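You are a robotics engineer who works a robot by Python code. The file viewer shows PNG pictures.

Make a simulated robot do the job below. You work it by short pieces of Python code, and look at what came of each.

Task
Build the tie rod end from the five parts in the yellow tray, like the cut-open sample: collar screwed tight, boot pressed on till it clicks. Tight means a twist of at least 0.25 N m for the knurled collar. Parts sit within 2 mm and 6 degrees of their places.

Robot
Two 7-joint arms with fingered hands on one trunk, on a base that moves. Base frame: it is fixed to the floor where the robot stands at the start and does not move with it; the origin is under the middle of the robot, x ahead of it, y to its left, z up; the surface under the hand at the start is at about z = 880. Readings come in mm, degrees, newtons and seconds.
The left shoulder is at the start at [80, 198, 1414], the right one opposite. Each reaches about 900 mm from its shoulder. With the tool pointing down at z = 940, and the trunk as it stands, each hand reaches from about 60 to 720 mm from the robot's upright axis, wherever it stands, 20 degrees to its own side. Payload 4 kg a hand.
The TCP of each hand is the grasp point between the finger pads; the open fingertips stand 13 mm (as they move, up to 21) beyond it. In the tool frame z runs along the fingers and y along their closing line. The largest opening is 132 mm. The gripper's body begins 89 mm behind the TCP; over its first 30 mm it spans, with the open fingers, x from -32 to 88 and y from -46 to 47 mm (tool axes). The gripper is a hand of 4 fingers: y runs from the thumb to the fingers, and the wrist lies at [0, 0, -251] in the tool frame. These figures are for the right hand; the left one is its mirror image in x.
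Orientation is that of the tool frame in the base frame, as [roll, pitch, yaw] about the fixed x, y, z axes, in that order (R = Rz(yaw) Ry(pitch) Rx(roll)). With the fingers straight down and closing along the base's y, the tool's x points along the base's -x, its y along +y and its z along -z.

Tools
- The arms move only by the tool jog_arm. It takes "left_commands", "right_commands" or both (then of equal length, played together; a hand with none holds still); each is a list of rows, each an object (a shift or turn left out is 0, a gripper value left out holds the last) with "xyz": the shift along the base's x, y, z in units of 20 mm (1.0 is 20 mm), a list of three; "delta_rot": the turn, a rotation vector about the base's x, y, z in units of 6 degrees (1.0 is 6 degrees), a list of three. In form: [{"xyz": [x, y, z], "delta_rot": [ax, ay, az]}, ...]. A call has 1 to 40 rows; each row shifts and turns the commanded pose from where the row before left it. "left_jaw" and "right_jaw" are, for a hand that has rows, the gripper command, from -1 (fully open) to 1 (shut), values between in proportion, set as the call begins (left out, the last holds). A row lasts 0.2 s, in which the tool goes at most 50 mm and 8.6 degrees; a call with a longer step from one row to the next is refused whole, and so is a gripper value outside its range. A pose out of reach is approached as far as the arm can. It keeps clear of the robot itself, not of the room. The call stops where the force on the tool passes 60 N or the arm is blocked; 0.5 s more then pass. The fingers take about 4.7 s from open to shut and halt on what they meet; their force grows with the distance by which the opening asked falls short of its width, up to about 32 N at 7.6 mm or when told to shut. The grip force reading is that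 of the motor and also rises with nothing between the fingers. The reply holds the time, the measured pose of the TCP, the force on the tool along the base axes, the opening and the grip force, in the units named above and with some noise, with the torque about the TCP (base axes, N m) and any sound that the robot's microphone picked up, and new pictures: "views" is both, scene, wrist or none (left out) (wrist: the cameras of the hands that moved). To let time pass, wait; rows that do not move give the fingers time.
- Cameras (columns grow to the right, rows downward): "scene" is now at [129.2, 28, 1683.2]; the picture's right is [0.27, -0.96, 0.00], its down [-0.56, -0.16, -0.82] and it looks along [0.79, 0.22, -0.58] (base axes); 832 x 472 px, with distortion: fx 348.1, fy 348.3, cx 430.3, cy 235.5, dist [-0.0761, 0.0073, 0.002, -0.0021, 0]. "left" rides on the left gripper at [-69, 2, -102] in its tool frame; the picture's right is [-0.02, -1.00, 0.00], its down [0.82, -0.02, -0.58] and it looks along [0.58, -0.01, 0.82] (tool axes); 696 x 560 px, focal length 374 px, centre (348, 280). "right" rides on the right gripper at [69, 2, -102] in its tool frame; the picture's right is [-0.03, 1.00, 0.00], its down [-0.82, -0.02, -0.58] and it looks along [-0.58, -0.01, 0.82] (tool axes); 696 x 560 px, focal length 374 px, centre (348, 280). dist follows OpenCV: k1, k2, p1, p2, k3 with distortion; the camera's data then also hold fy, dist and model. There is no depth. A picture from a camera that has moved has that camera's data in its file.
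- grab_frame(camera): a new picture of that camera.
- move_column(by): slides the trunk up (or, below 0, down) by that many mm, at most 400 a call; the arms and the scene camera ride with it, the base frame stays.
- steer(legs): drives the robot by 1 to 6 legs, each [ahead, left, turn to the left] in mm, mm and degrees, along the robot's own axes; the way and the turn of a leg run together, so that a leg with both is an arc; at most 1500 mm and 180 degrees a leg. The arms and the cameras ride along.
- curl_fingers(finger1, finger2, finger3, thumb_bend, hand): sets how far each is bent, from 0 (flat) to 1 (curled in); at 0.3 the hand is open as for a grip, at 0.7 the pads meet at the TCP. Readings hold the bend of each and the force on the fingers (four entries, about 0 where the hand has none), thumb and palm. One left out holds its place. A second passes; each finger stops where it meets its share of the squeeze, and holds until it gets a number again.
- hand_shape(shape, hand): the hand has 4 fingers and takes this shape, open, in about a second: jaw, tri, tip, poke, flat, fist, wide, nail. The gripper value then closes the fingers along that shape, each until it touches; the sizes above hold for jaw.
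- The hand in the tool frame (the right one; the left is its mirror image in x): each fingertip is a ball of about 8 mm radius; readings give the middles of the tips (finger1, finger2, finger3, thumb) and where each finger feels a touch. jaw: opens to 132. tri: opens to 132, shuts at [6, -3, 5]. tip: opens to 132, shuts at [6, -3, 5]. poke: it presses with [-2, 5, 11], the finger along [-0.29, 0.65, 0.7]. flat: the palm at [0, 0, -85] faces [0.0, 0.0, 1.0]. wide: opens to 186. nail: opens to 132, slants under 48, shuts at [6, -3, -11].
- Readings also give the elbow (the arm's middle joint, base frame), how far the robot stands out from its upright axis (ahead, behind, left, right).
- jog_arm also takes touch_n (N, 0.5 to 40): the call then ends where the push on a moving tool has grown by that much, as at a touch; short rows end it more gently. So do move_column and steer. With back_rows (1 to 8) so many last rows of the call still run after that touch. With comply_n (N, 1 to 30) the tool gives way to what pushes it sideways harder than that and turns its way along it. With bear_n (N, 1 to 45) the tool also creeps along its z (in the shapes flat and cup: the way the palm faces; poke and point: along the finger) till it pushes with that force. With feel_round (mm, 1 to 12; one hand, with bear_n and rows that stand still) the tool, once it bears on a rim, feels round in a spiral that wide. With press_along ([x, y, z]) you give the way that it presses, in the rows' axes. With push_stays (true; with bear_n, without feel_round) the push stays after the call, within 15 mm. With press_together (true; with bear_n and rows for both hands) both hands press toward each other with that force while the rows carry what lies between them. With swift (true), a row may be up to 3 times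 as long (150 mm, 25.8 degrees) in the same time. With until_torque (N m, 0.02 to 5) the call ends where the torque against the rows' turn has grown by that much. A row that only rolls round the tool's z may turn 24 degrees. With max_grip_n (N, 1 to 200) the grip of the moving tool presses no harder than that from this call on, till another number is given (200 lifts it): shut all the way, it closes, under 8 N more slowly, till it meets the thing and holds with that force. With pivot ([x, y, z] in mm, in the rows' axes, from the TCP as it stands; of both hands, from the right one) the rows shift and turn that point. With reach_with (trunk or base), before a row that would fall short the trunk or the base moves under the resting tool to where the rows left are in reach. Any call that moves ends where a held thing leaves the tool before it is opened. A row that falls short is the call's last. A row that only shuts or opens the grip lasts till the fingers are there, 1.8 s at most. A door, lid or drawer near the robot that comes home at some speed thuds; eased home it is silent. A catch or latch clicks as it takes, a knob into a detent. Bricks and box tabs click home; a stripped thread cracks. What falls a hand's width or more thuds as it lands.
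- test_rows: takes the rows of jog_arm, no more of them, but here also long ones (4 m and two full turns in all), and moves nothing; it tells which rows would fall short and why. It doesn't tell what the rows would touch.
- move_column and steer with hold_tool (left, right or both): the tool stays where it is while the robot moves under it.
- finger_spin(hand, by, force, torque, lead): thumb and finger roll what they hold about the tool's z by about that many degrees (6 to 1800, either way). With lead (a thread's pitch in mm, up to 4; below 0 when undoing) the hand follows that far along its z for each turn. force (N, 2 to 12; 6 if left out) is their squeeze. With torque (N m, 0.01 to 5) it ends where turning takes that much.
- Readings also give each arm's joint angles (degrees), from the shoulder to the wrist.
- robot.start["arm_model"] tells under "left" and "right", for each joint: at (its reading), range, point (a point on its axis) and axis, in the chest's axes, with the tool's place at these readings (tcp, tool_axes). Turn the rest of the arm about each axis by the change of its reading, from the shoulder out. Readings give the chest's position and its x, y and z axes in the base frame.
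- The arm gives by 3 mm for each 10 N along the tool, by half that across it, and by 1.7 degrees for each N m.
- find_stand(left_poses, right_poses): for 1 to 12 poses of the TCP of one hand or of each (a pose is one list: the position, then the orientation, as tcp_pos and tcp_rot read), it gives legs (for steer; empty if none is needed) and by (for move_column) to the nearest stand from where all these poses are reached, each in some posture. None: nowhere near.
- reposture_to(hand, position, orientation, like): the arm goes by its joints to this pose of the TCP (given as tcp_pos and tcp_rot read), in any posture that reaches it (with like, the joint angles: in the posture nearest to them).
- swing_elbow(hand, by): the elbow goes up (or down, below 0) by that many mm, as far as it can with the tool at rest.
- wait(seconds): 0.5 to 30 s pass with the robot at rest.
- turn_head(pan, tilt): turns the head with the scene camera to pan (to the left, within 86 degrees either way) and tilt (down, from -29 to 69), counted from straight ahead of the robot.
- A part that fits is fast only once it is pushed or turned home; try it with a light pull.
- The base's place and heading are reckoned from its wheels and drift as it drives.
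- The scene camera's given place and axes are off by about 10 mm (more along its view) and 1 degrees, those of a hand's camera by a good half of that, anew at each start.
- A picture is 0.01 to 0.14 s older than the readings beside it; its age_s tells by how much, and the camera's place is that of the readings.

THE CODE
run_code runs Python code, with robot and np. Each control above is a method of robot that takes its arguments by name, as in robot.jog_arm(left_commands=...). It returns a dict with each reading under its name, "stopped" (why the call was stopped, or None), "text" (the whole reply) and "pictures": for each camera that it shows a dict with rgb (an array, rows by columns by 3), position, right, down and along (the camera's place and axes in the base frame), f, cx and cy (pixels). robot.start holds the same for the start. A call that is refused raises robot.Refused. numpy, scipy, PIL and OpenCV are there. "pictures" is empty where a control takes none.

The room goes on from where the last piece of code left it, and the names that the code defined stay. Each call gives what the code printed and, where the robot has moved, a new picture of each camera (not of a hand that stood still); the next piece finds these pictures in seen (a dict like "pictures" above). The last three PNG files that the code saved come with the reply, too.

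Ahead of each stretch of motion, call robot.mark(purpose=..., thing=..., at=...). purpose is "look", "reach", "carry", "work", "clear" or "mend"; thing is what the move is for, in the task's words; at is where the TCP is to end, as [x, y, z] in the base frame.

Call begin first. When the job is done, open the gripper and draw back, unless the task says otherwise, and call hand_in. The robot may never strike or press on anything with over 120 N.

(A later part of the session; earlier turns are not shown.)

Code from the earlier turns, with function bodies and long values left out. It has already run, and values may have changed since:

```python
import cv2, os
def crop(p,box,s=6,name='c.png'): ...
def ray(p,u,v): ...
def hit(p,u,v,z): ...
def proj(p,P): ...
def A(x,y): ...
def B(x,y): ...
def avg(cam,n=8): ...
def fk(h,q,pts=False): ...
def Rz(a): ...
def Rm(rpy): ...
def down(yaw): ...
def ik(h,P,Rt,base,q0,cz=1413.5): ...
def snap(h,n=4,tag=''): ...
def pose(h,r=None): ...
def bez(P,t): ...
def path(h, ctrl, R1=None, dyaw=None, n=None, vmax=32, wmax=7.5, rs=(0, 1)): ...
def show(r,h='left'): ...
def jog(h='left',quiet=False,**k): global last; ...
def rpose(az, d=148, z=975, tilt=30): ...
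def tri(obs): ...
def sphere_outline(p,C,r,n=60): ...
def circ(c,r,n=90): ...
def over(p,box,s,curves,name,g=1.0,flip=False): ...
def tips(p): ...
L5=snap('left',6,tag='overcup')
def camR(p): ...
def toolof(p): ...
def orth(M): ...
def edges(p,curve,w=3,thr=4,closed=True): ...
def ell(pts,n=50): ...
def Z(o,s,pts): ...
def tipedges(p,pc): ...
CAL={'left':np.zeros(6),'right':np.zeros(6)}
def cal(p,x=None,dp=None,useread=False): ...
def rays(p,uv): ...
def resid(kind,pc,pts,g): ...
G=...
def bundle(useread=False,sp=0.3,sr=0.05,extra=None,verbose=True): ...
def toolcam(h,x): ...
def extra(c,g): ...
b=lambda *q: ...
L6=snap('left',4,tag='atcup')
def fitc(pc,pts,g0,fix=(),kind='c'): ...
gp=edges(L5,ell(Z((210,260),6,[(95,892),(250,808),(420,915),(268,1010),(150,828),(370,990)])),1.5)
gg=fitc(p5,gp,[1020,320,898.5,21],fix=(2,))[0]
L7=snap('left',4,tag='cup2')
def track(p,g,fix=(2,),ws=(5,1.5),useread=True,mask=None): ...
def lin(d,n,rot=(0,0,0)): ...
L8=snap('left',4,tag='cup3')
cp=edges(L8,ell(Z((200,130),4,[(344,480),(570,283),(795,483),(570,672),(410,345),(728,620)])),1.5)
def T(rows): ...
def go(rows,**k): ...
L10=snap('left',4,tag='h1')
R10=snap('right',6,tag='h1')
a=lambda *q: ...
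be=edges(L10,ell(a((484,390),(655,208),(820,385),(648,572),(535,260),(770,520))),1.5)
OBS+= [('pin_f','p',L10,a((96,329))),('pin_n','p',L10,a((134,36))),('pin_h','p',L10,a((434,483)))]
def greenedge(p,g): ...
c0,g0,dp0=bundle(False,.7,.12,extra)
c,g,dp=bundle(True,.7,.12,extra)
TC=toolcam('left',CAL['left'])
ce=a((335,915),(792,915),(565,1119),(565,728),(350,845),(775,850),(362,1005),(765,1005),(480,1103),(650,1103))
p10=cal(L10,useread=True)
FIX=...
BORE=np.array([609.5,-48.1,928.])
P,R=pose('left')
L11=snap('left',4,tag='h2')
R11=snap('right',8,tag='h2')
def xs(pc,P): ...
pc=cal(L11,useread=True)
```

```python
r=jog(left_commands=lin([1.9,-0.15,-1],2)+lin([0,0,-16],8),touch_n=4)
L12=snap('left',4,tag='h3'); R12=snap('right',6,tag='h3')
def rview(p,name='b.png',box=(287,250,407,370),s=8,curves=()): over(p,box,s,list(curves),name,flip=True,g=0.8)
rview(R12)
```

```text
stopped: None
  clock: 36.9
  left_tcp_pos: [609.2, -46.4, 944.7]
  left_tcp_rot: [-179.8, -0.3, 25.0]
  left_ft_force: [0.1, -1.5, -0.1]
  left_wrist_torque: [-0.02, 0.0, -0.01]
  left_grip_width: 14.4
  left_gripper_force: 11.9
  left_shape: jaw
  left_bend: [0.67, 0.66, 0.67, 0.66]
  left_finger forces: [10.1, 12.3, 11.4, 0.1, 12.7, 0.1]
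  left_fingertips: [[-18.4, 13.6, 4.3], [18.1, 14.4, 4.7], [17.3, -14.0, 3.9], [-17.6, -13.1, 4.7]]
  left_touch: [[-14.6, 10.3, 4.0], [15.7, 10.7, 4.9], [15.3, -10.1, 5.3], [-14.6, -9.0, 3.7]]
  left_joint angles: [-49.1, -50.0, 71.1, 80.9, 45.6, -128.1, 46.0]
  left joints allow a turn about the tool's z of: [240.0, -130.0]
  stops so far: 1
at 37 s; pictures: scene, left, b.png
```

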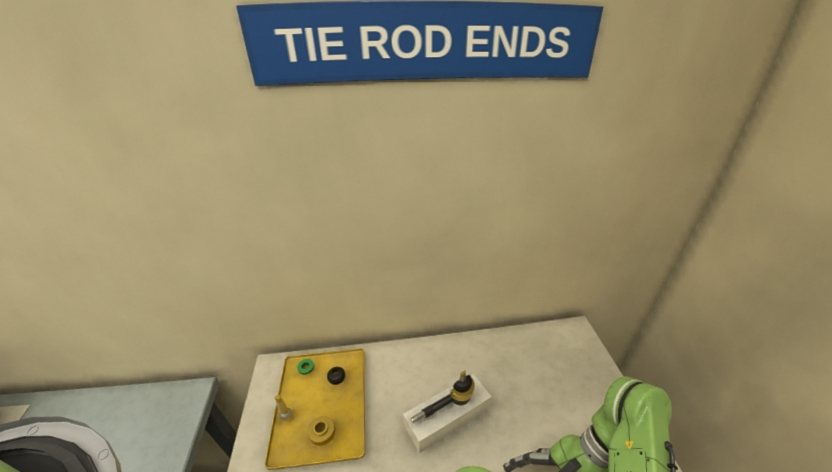

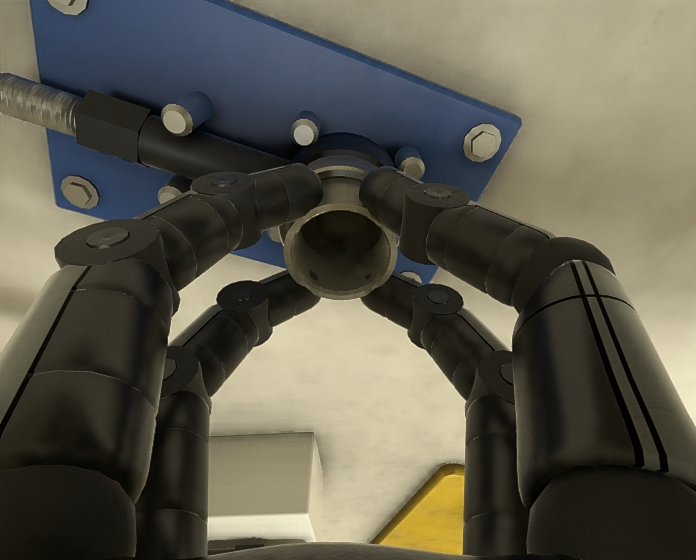

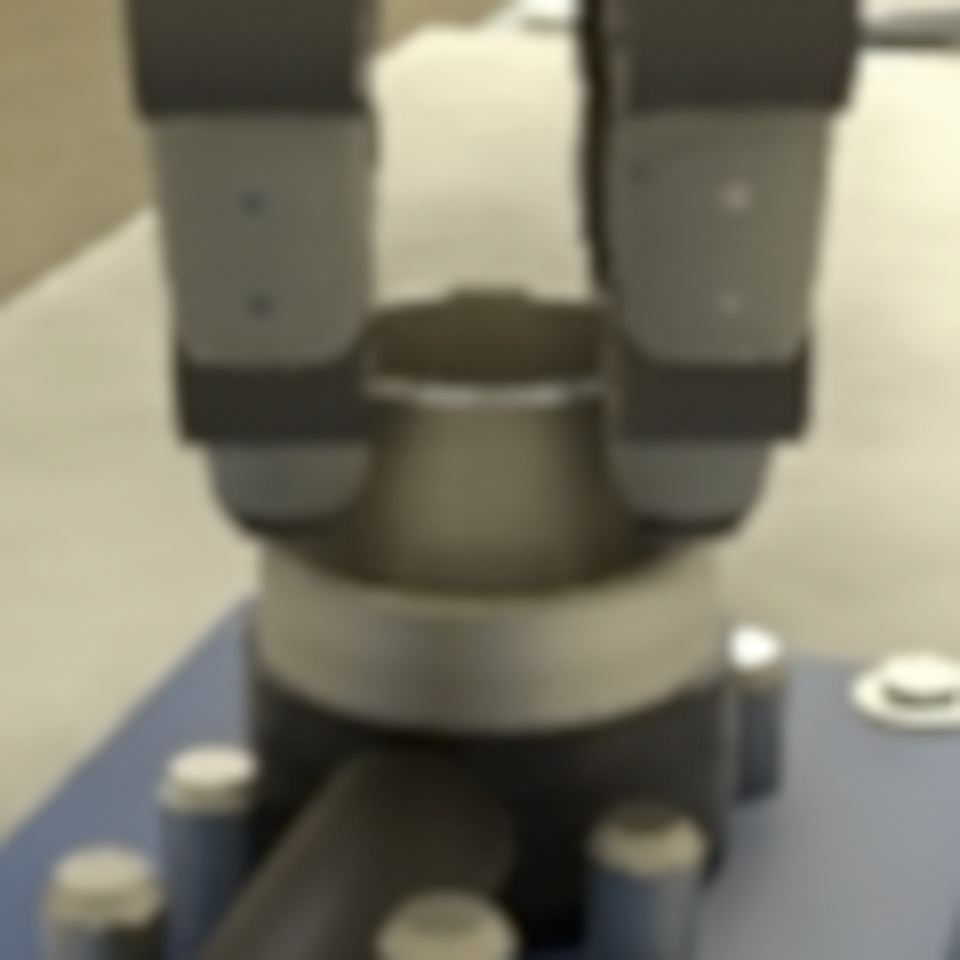

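```python
r=jog(left_commands=lin([-0.2,-0.6,-3],2),touch_n=3,quiet=True); print(r['stopped'],r['left_tcp_pos'],r['left_ft_force'])
robot.mark(purpose='clear',thing='white cup (lower seat)',at=r['left_tcp_pos'])
r=jog(left_commands=lin([0,0,0],1),left_jaw=0.4)
L13=snap('left',4,tag='h4'); R13=snap('right',6,tag='h4'); rview(R13); over(L13,(220,100,460,340),4,[],'a.png',g=0.7)
```

```text
None [610.3, -47.3, 942.3] [0.5, -0.8, 1.3]
stopped: None
  clock: 39.4
  left_tcp_pos: [610.2, -47.2, 942.2]
  left_tcp_rot: [-179.8, -0.3, 25.0]
  left_ft_force: [0.1, 0.1, 0.5]
  left_mean force: [-0.02, -0.18, 0.56]
  left_wrist_torque: [-0.02, 0.0, 0.01]
  left_grip_width: 40.5
  left_gripper_force: 0.1
  left_shape: jaw
  left_bend: [0.58, 0.58, 0.58, 0.58]
  left_finger forces: [0.1, 0.1, 0.0, 0.0, 0.0, 0.0]
  left_fingertips: [[-18.0, 27.8, 4.3], [18.9, 28.1, 5.0], [17.8, -28.4, 5.6], [-18.0, -28.1, 4.9]]
  left_joint angles: [-49.1, -49.8, 70.7, 80.9, 45.2, -127.6, 45.7]
  left joints allow a turn about the tool's z of: [240.0, -130.0]
  stops so far: 1
at 39 s; pictures: scene, left, b.png, a.png
```

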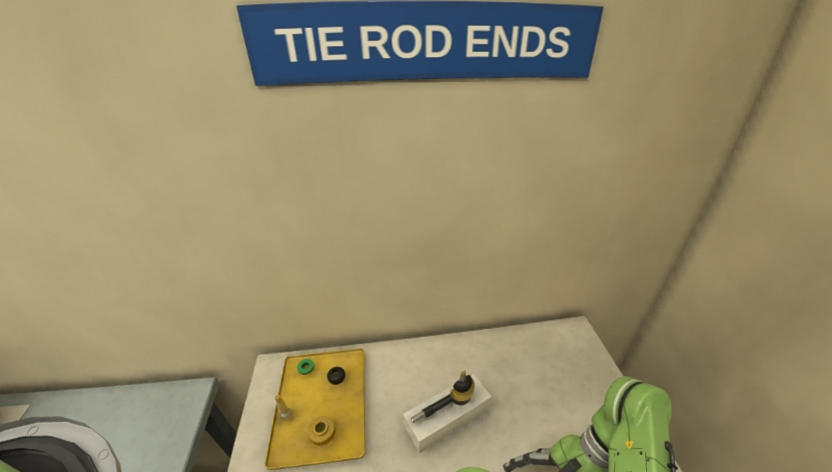

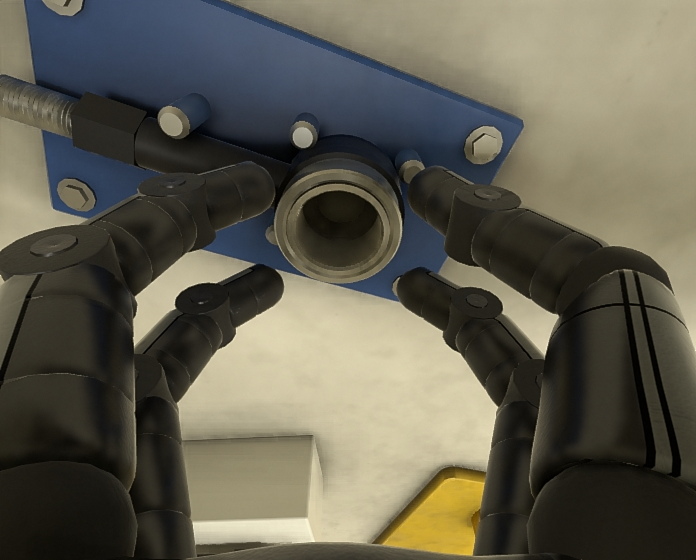

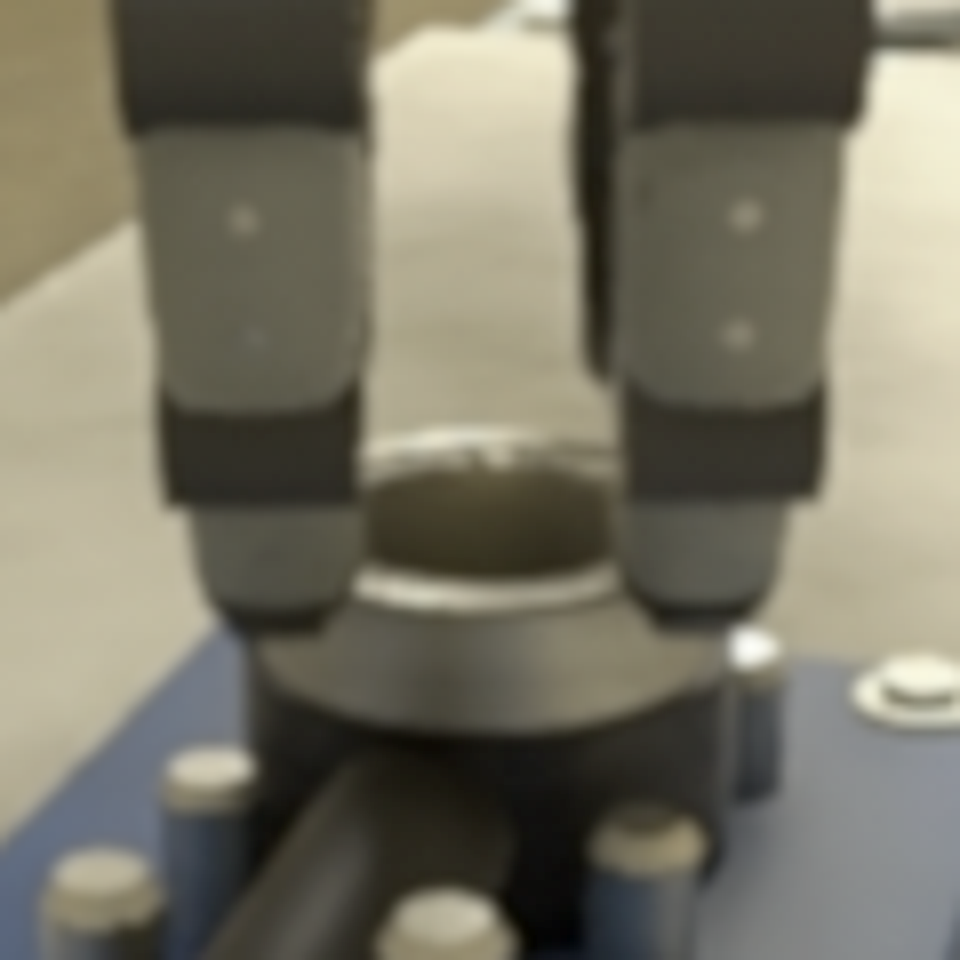

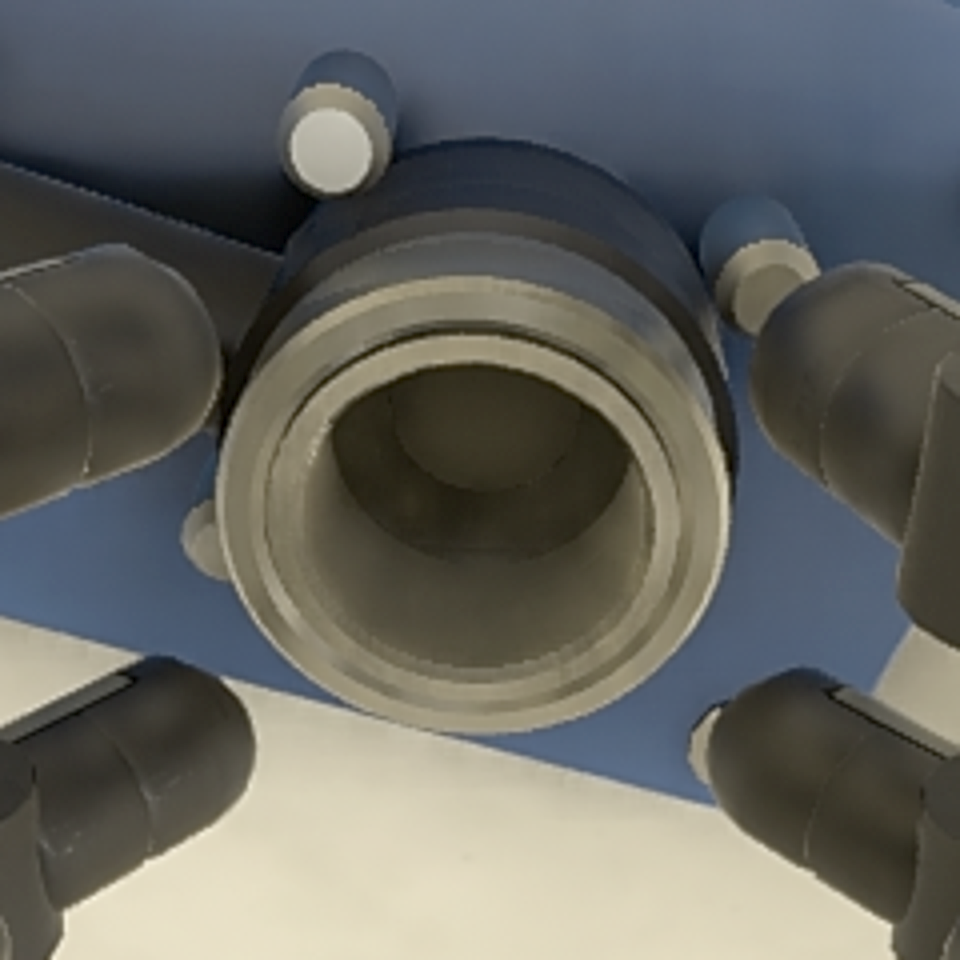

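```python
robot.mark(purpose='reach',thing='ball stud',at=[885,328,960])
r=go(path('left',[[612,-47,995],[765,0,1000],[812,160,1005]],down(25)),quiet=True); print(r['stopped'],r['left_tcp_pos'])
last=robot.hand_shape(shape='tri',hand='left'); show(last)
```

```text
None [810.7, 159.8, 1005.5]
stopped: None
  clock: 43.8
  left_tcp_pos: [810.6, 159.4, 1005.4]
  left_tcp_rot: [179.9, 0.1, 25.0]
  left_ft_force: [-0.3, -0.4, -0.3]
  left_wrist_torque: [0.0, -0.03, -0.01]
  left_grip_width: 124.3
  left_gripper_force: 0.1
  left_shape: tri
  left_bend: [0.31, 0.31, 0.3, 0.32]
  left_finger forces: [0.0, 0.0, 0.0, 0.1, 0.0, 0.1]
  left_fingertips: [[-17.8, 72.8, 5.4], [17.6, 73.2, 5.2], [17.5, -73.7, 5.2], [-18.2, -74.7, 4.1]]
  left_joint angles: [9.4, -39.2, 75.7, 76.9, 61.9, -149.7, 3.4]
  stops so far: 1
at 44 s; pictures: scene, left
```

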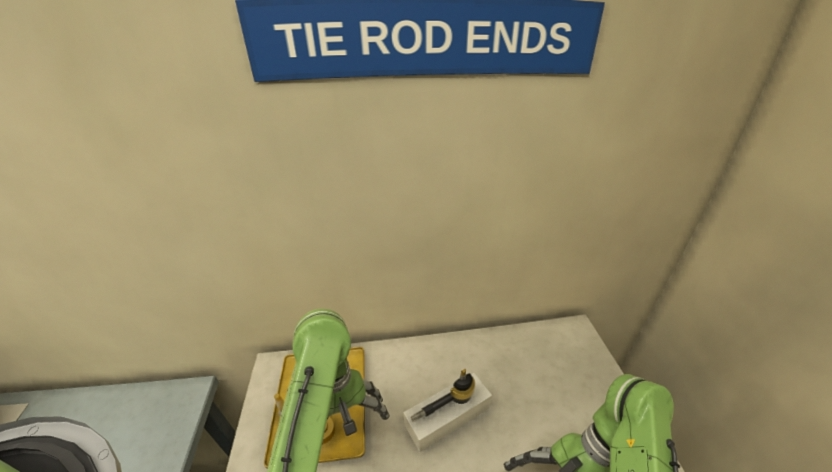

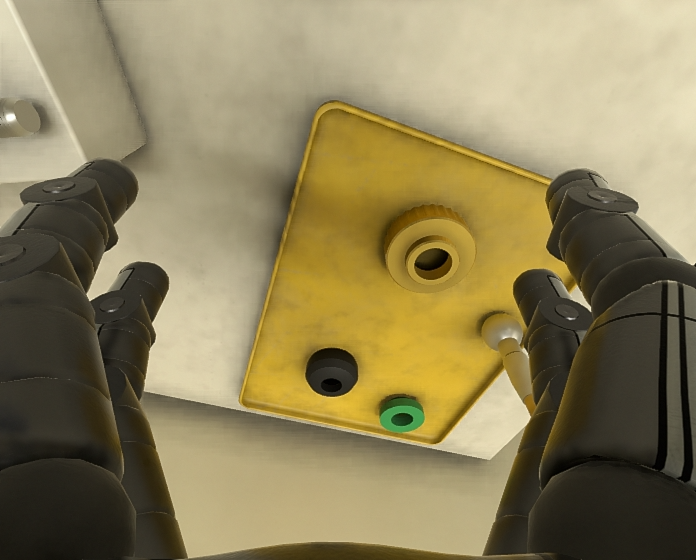

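```python
L14=snap('left',4,tag='way2')
r=go(path('left',[[850,270,1010],[886,327,1000]],down(25),n=15),left_jaw=0.55)
L15=snap('left',4,tag='overstud')
pc=cal(L15,useread=True)
over(L15,(200,60,500,360),4,[sphere_outline(pc,G['ball'][:3],14.7),proj(pc,circ(G['studtop'],5,30))],'a.png',g=0.8)
```

```text
stopped: None
  clock: 48.0
  left_tcp_pos: [885.5, 325.4, 998.3]
  left_tcp_rot: [179.8, 0.1, 25.0]
  left_ft_force: [-0.4, 1.0, -0.2]
  left_wrist_torque: [-0.03, -0.01, 0.0]
  left_grip_width: 29.5
  left_gripper_force: 0.0
  left_shape: tri
  left_bend: [0.61, 0.61, 0.61, 0.61]
  left_finger forces: [0.0, 0.0, 0.1, 0.1, 0.0, 0.0]
  left_fingertips: [[-17.5, 23.2, 5.2], [18.2, 23.3, 5.7], [17.7, -22.4, 4.9], [-18.6, -23.5, 4.9]]
  left_joint angles: [34.5, -13.0, 63.4, 61.0, 58.4, -145.3, -25.2]
  left joints allow a turn about the tool's z of: [160.0, -210.0]
  stops so far: 1
at 48 s; pictures: scene, left, a.png
```

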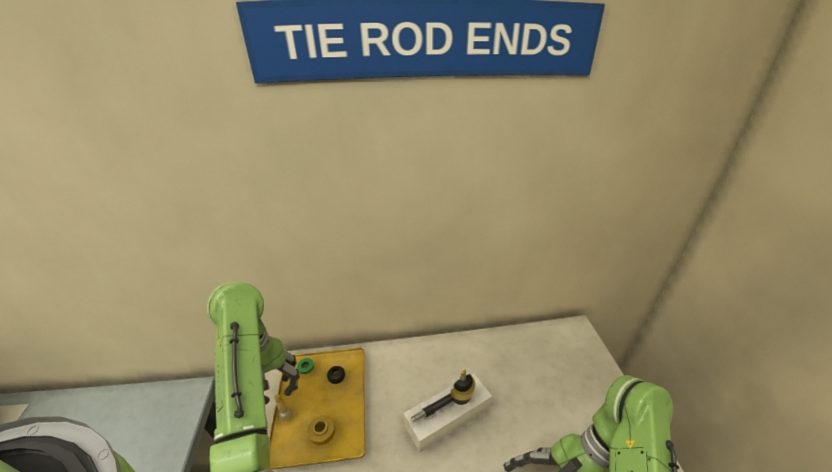

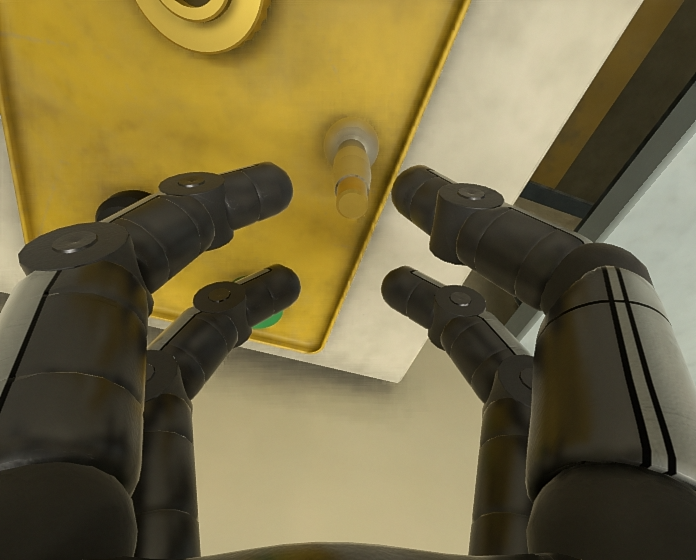

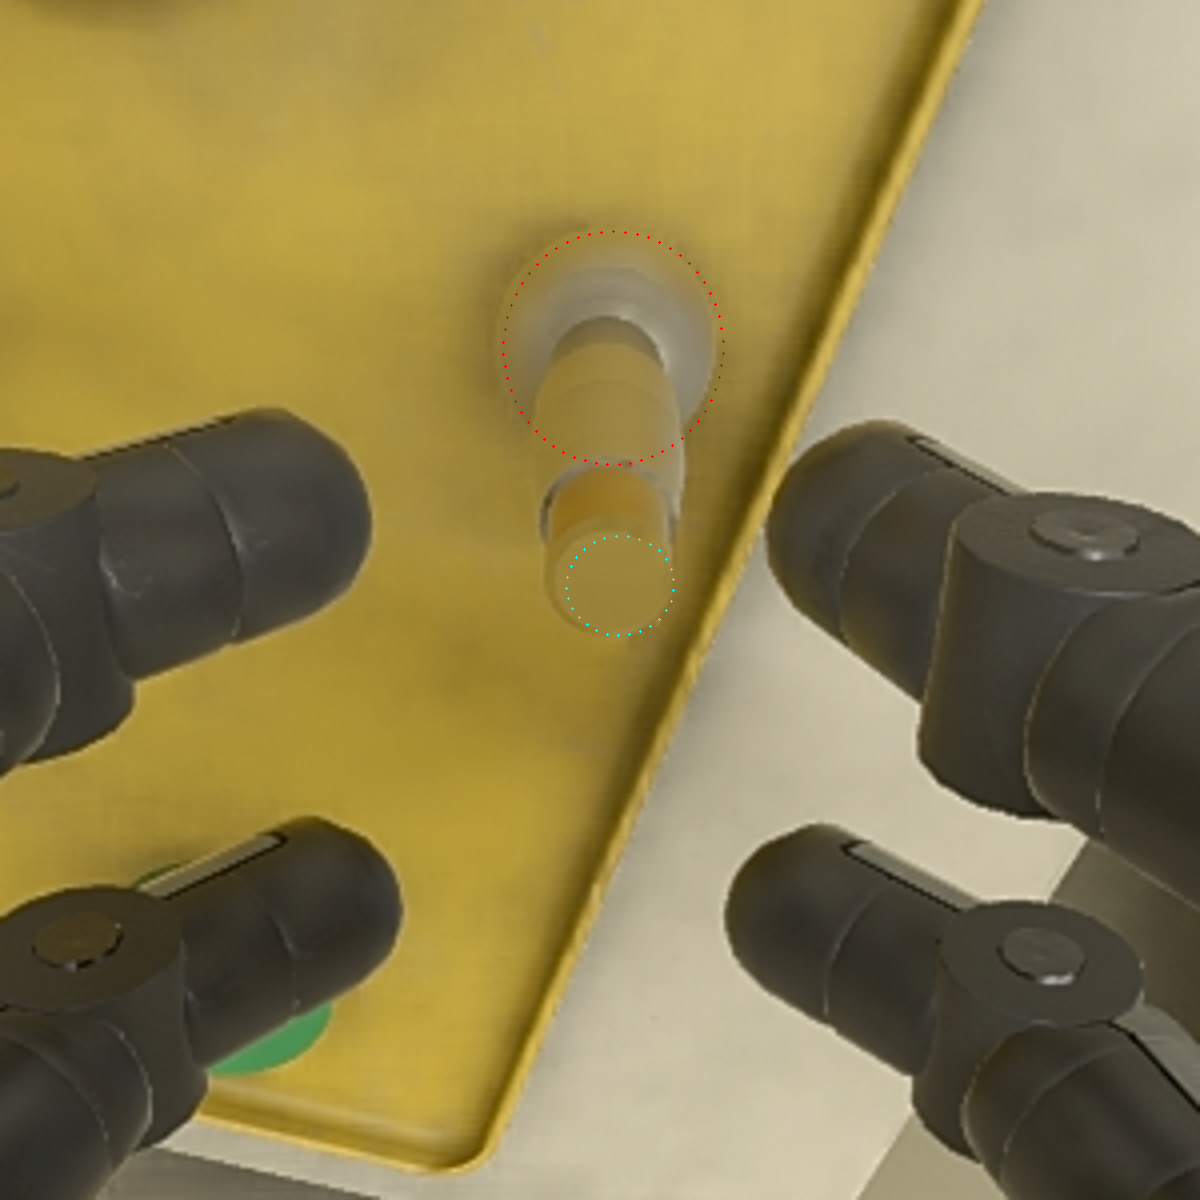

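```python
a=lambda *q:Z((200,60),4,q)
st=hit(pc,*a((610,582))[0],971.4)
bl=fitc(pc,a((495,345),(607,225),(716,345),(528,258),(685,258)),G['ball'],fix=(2,3),kind='s'); print(st,bl)
P,R=pose('left'); tgt=st-R@np.array([-18,0,0]); tgt[2]=969; print(tgt)
robot.mark(purpose='reach',thing='ball stud',at=tgt.round(1).tolist())
r=go(path('left',[[tgt[0],tgt[1],995],[tgt[0],tgt[1],985],tgt],n=9))
L16=snap('left',4,tag='atstud'); pc=cal(L16,useread=True)
over(L16,(240,60,440,260),6,[proj(TC,circ([-18,0,-2.4],5,30)),proj(pc,circ(st,5,30))],'a.png',g=0.8)
```

```text
[880.5 327.  971.4] (array([879.9, 326.8, 896.2,  14.6]), 0.51)
[896.9 334.6 969. ]
stopped: None
  clock: 50.0
  left_tcp_pos: [896.5, 335.4, 970.1]
  left_tcp_rot: [179.8, 0.2, 25.0]
  left_ft_force: [0.8, -0.1, -0.6]
  left_wrist_torque: [0.05, -0.02, -0.01]
  left_grip_width: 29.5
  left_gripper_force: 0.0
  left_shape: tri
  left_bend: [0.61, 0.61, 0.61, 0.61]
  left_finger forces: [0.0, 0.1, 0.0, 0.0, 0.0, 0.0]
  left_fingertips: [[-17.5, 23.2, 5.2], [18.2, 23.3, 5.7], [17.7, -22.4, 4.9], [-18.6, -23.5, 4.9]]
  left_joint angles: [35.0, -8.3, 55.7, 60.6, 53.2, -138.5, -31.0]
  left joints allow a turn about the tool's z of: [160.0, -220.0]
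  stops so far: 1
at 50 s; pictures: scene, left, a.png
```

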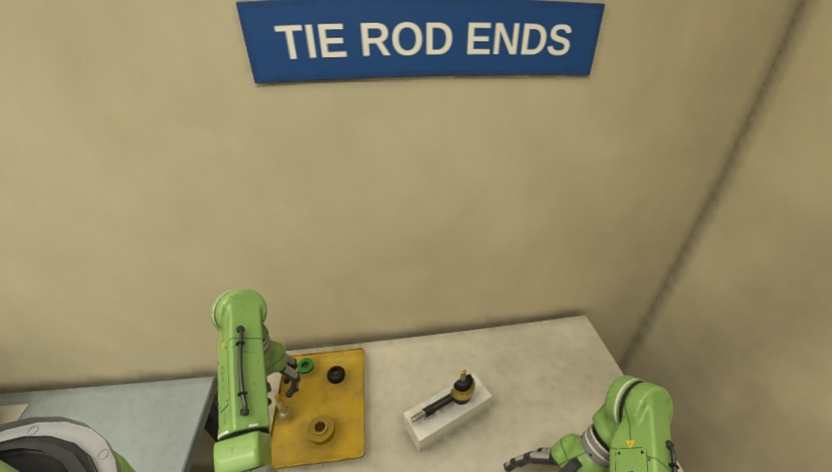

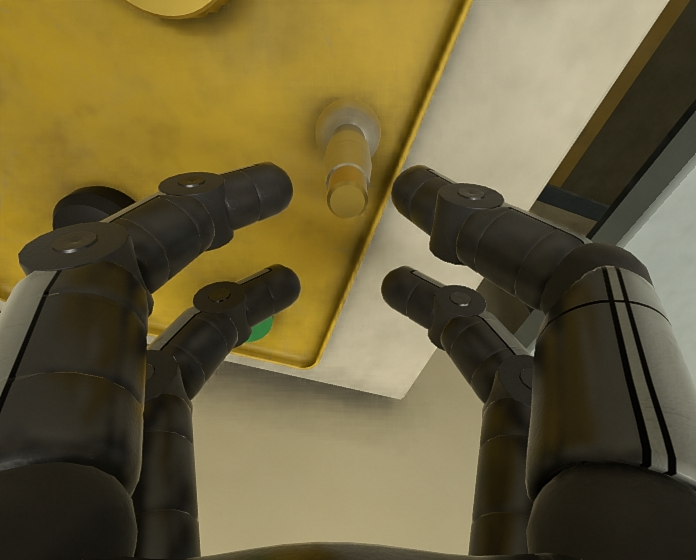

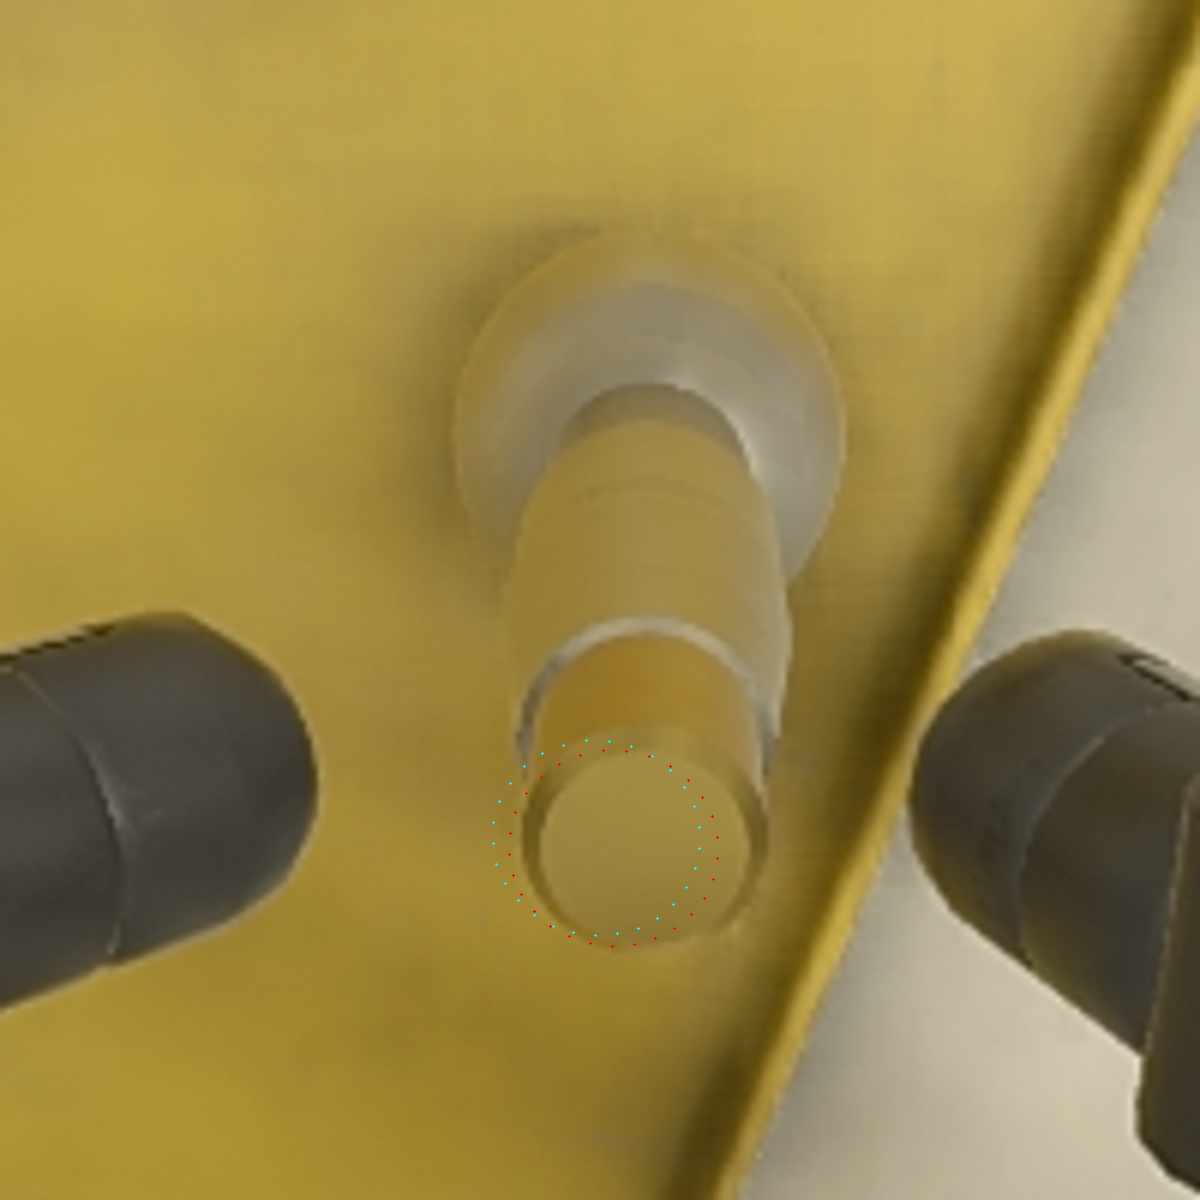

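```python
a=lambda *q:Z((240,60),6,q)
print('cam-derived stud',hit(cal(L15),*Z((200,60),4,[(610,582)])[0],971.4),hit(cal(L16),*a((645,848))[0],971.4),toolof(L15)[0],toolof(L16)[0])
bp=a((452,430),(650,230),(846,430),(510,288),(790,288),(485,545),(812,545))
print('ball tool',fitc(TC,bp,[-18,0,74,14.7],fix=(3,),kind='s'),fitc(TC,bp,[-18,0,74,14.7],fix=(2,3),kind='s'),hit(TC,*a((645,848))[0],-1.5))
r=jog(left_commands=lin([-0.3,1.3,-0.5],1)+lin([0,0,0],4),left_jaw=1,max_grip_n=14)
L17=snap('left',4,tag='studheld')
over(L17,(240,60,440,260),6,[proj(TC,circ([-18,0,-2.4],5,30))],'a.png',g=0.8)
```

```text
cam-derived stud [882.  329.1 971.4] [880.7 330.  971.4] [886.6 327.3 999.3] [897.5 336.2 969.7]
ball tool (array([-17.5,  -1.9,  74.5,  14.7]), 0.86) (array([-17.6,  -1.9,  74. ,  14.7]), 0.88) [-17.8  -1.5  -1.5]
stopped: None
  clock: 51.5
  left_tcp_pos: [899.5, 335.3, 969.9]
  left_tcp_rot: [179.8, 0.1, 25.0]
  left_ft_force: [-0.2, -0.3, -0.1]
  left_mean force: [0.16, 0.17, 0.32]
  left_wrist_torque: [-0.02, -0.02, 0.02]
  left_grip_width: 4.6
  left_gripper_force: 13.9
  left_shape: tri
  left_bend: [0.67, 0.7, 0.71, 0.67]
  left_finger forces: [1.8, 0.0, 0.1, 0.0, 2.0, 0.0]
  left_fingertips: [[-18.1, 13.8, 4.5], [17.9, 6.8, 4.5], [17.4, -6.3, 5.3], [-19.0, -12.1, 5.4]]
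  left_touch: [[-19.1, 5.7, 5.6], -, -, [-20.0, -6.4, 5.1]]
  left_joint angles: [35.2, -8.2, 55.7, 60.5, 53.1, -138.5, -31.2]
  left joints allow a turn about the tool's z of: [160.0, -220.0]
  stops so far: 1
at 51 s; pictures: scene, left, a.png
```

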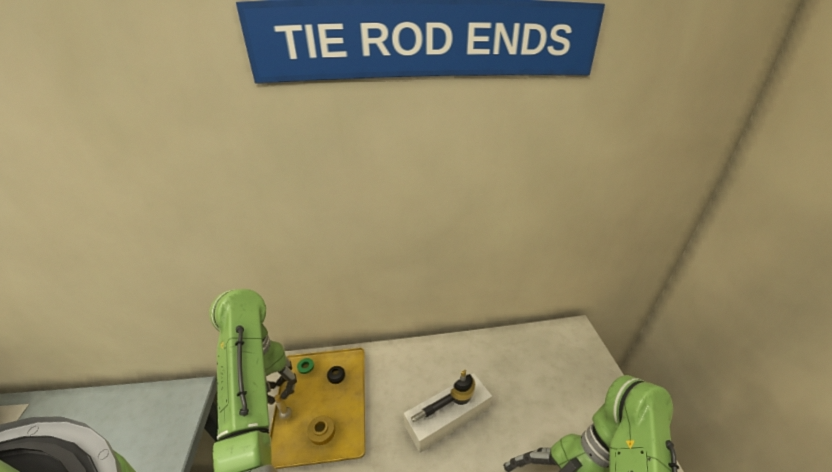

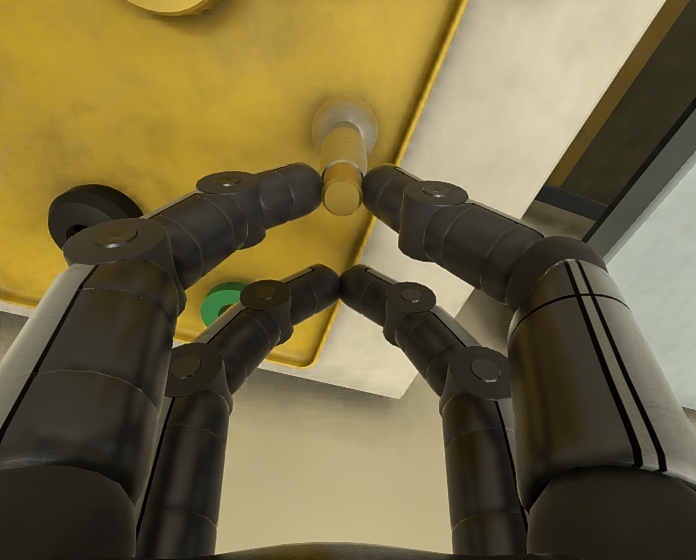

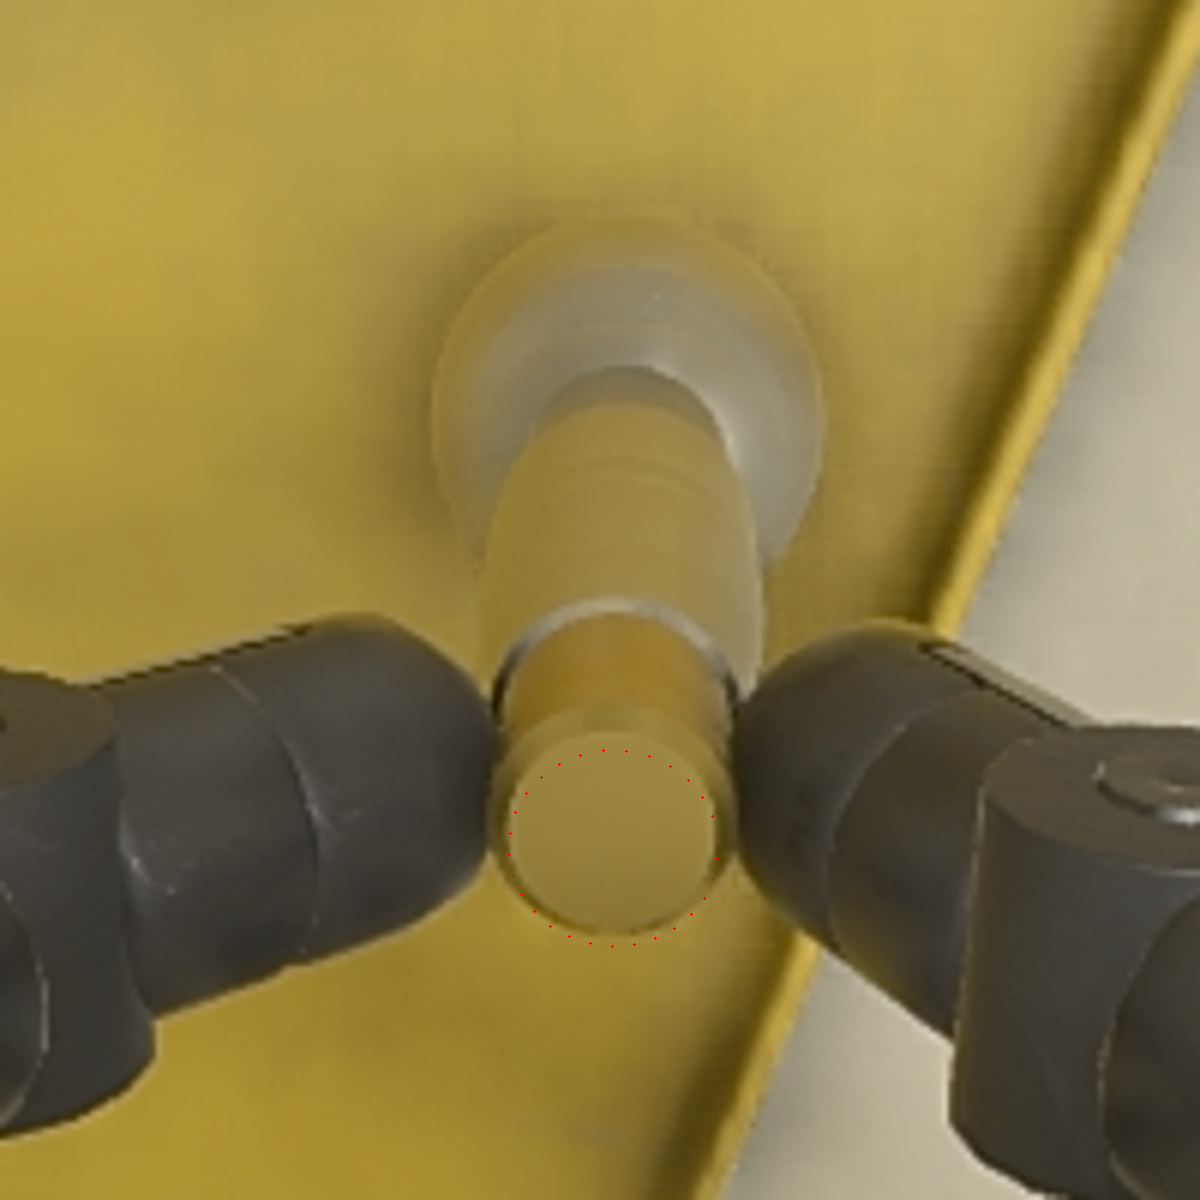

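```python
r=jog(left_commands=lin([0,0,0],3),left_jaw=1,max_grip_n=24)
```

```text
stopped: None
  clock: 52.4
  left_tcp_pos: [897.1, 336.4, 968.7]
  left_tcp_rot: [179.8, 0.1, 25.0]
  left_ft_force: [-0.7, -0.4, 0.6]
  left_mean force: [-0.1, 0.36, 0.23]
  left_wrist_torque: [0.02, -0.02, -0.01]
  left_grip_width: 4.7
  left_gripper_force: 24.2
  left_shape: tri
  left_bend: [0.68, 0.72, 0.72, 0.68]
  left_finger forces: [22.2, 0.0, 0.0, 0.0, 22.0, 0.0]
  left_fingertips: [[-17.8, 11.0, 5.0], [17.8, 5.4, 4.0], [18.4, -4.2, 4.6], [-19.2, -9.6, 3.9]]
  left_touch: [[-18.7, 7.0, 5.0], -, -, [-18.6, -4.8, 3.9]]
  left_joint angles: [35.2, -8.2, 55.6, 60.6, 53.0, -138.3, -31.3]
  left joints allow a turn about the tool's z of: [160.0, -220.0]
  stops so far: 1
at 52 s; pictures: scene
```

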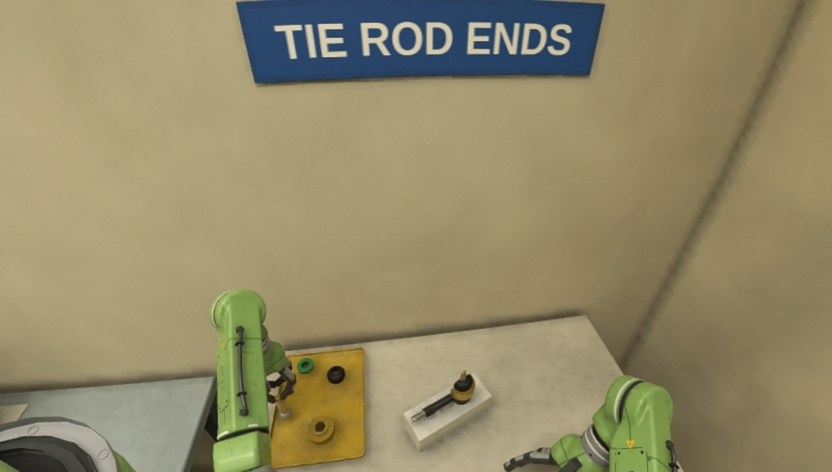

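```python
L18=snap('left',4,tag='studheld2')
over(L18,(240,60,440,260),5,[proj(TC,circ([-18,0,-2.4],5,30))],'a.png',g=0.8)
robot.mark(purpose='carry',thing='ball stud',at=[626,-40,986])
P,R=pose('left')
r=go(path('left',[P+[0,0,20],P+[-3,-3,32]],n=5),max_grip_n=18)
L19=snap('left',4,tag='studlift')
over(L19,(240,60,440,260),5,[proj(TC,circ([-18,0,-2.4],5,30))],'b.png',g=0.8)
```

```text
stopped: None
  clock: 53.6
  left_tcp_pos: [894.0, 333.3, 1001.5]
  left_tcp_rot: [179.8, 0.0, 25.0]
  left_ft_force: [-0.4, -0.3, -2.1]
  left_wrist_torque: [0.03, -0.05, -0.01]
  left_grip_width: 4.3
  left_gripper_force: 18.5
  left_shape: tri
  left_bend: [0.68, 0.71, 0.72, 0.68]
  left_finger forces: [17.3, 0.1, 0.0, 0.0, 17.2, 0.1]
  left_fingertips: [[-17.8, 11.0, 5.0], [17.8, 5.4, 4.0], [18.4, -4.2, 4.6], [-19.0, -10.1, 5.2]]
  left_touch: [[-19.1, 6.7, 4.8], -, -, [-18.2, -4.5, 5.5]]
  left_joint angles: [35.0, -10.5, 62.7, 59.7, 59.0, -146.2, -25.1]
  left joints allow a turn about the tool's z of: [160.0, -210.0]
  stops so far: 1
at 54 s; pictures: scene, left, a.png, b.png
```

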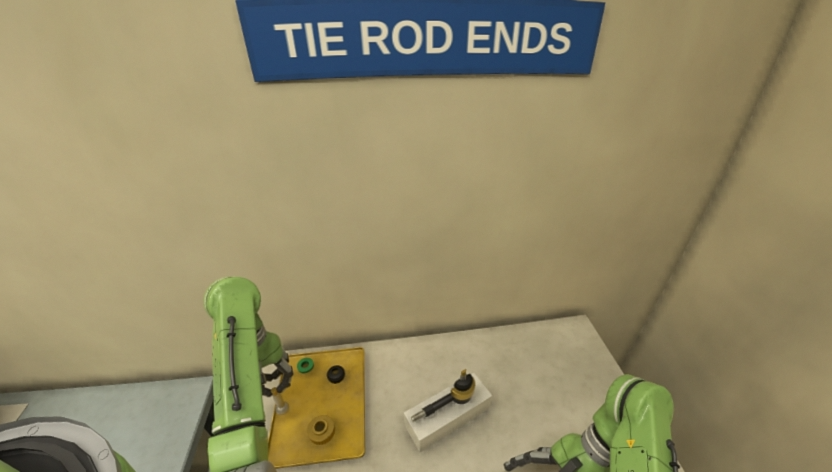

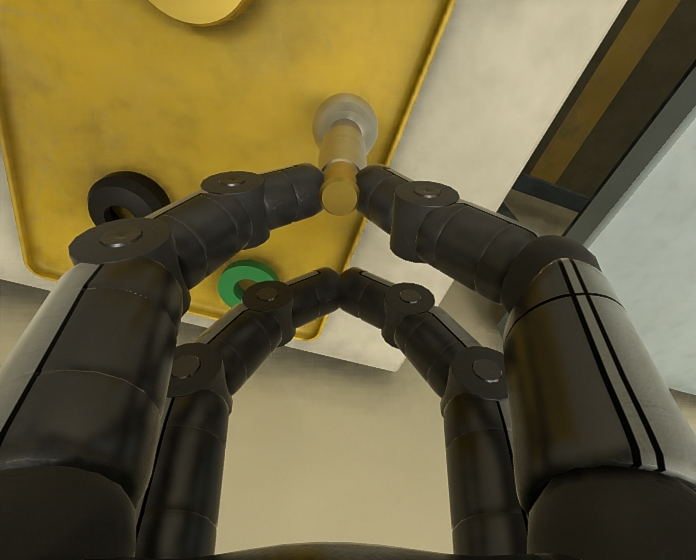

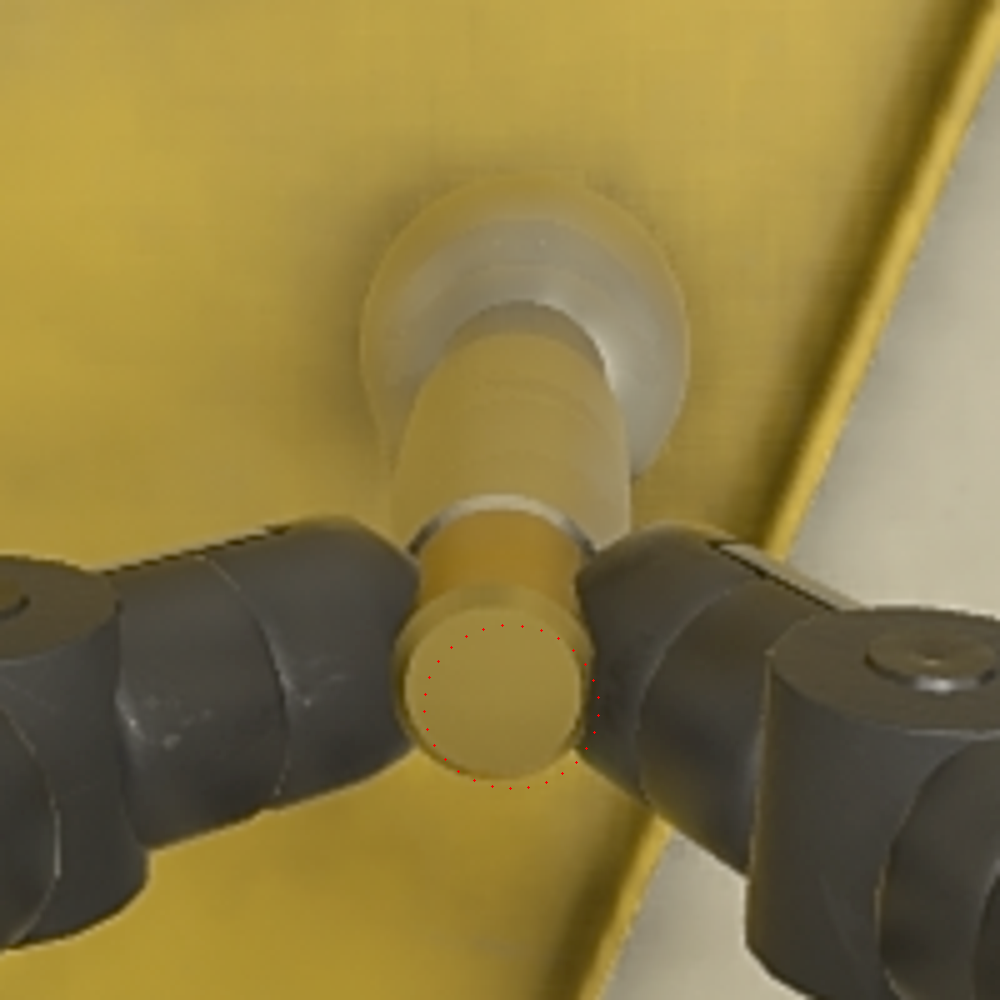

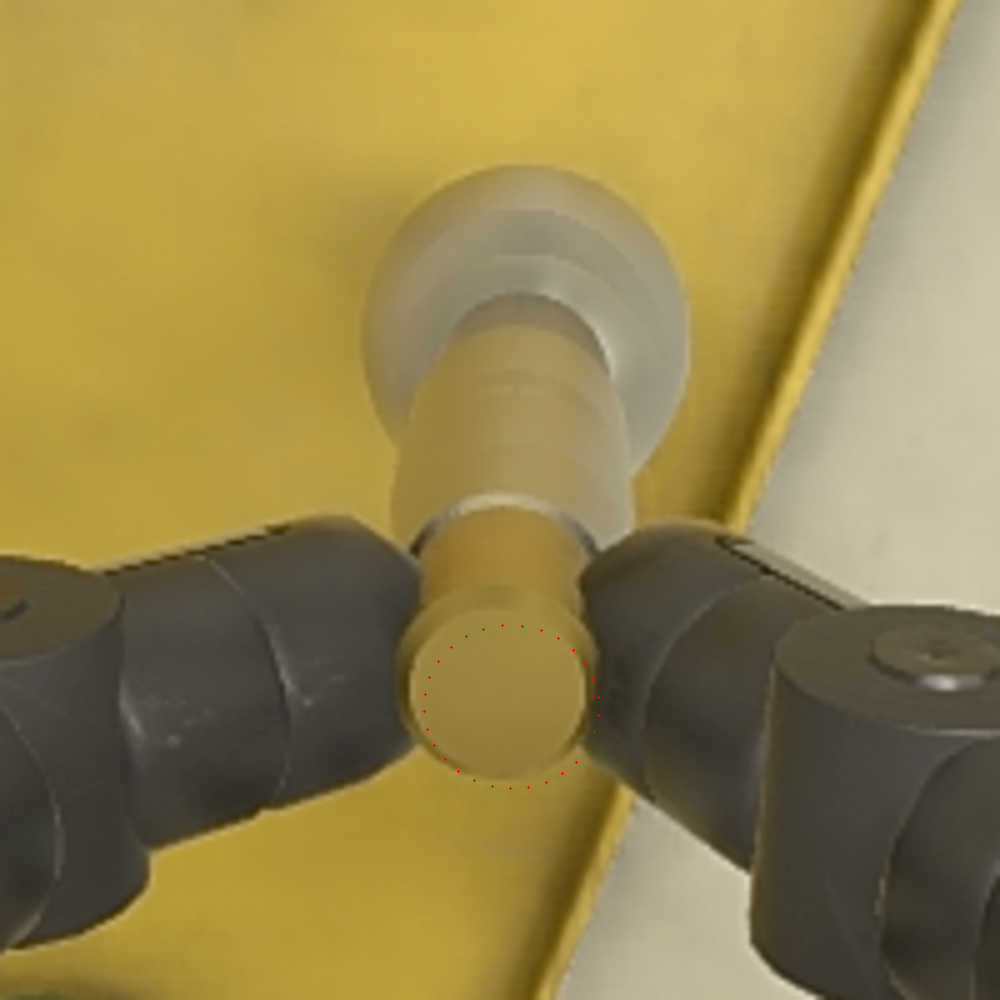

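```python
r=go(path('left',[[870,240,1035],[800,10,1045],[640,-36,1040],[626,-40,1021]],down(25),vmax=28))
L20=snap('left',4,tag='s1'); R20=snap('right',6,tag='s1')
pc=cal(L20,useread=True)
over(L20,(260,40,440,220),6,[proj(pc,circ(BORE,18.7))]+[xs(pc,v) for v in FIX.values()],'a.png',g=0.8)
rview(R20,box=(267,270,427,470),s=6)
```

```text
stopped: None
  clock: 60.1
  left_tcp_pos: [625.3, -41.2, 1020.7]
  left_tcp_rot: [-179.7, -0.2, 24.9]
  left_ft_force: [0.1, 0.3, -1.0]
  left_wrist_torque: [0.02, 0.0, 0.03]
  left_grip_width: 4.3
  left_gripper_force: 18.5
  left_shape: tri
  left_bend: [0.68, 0.71, 0.72, 0.68]
  left_finger forces: [17.2, 0.0, 0.0, 0.1, 16.9, 0.1]
  left_fingertips: [[-18.3, 12.2, 4.9], [17.8, 5.4, 4.0], [18.4, -4.2, 4.6], [-19.0, -10.1, 5.2]]
  left_touch: [[-17.7, 7.1, 5.1], -, -, [-19.3, -4.5, 4.5]]
  left_joint angles: [-45.5, -62.8, 95.4, 75.0, 52.1, -137.8, 48.9]
  left joints allow a turn about the tool's z of: [240.0, -120.0]
  stops so far: 1
at 60 s; pictures: scene, left, a.png, b.png
```

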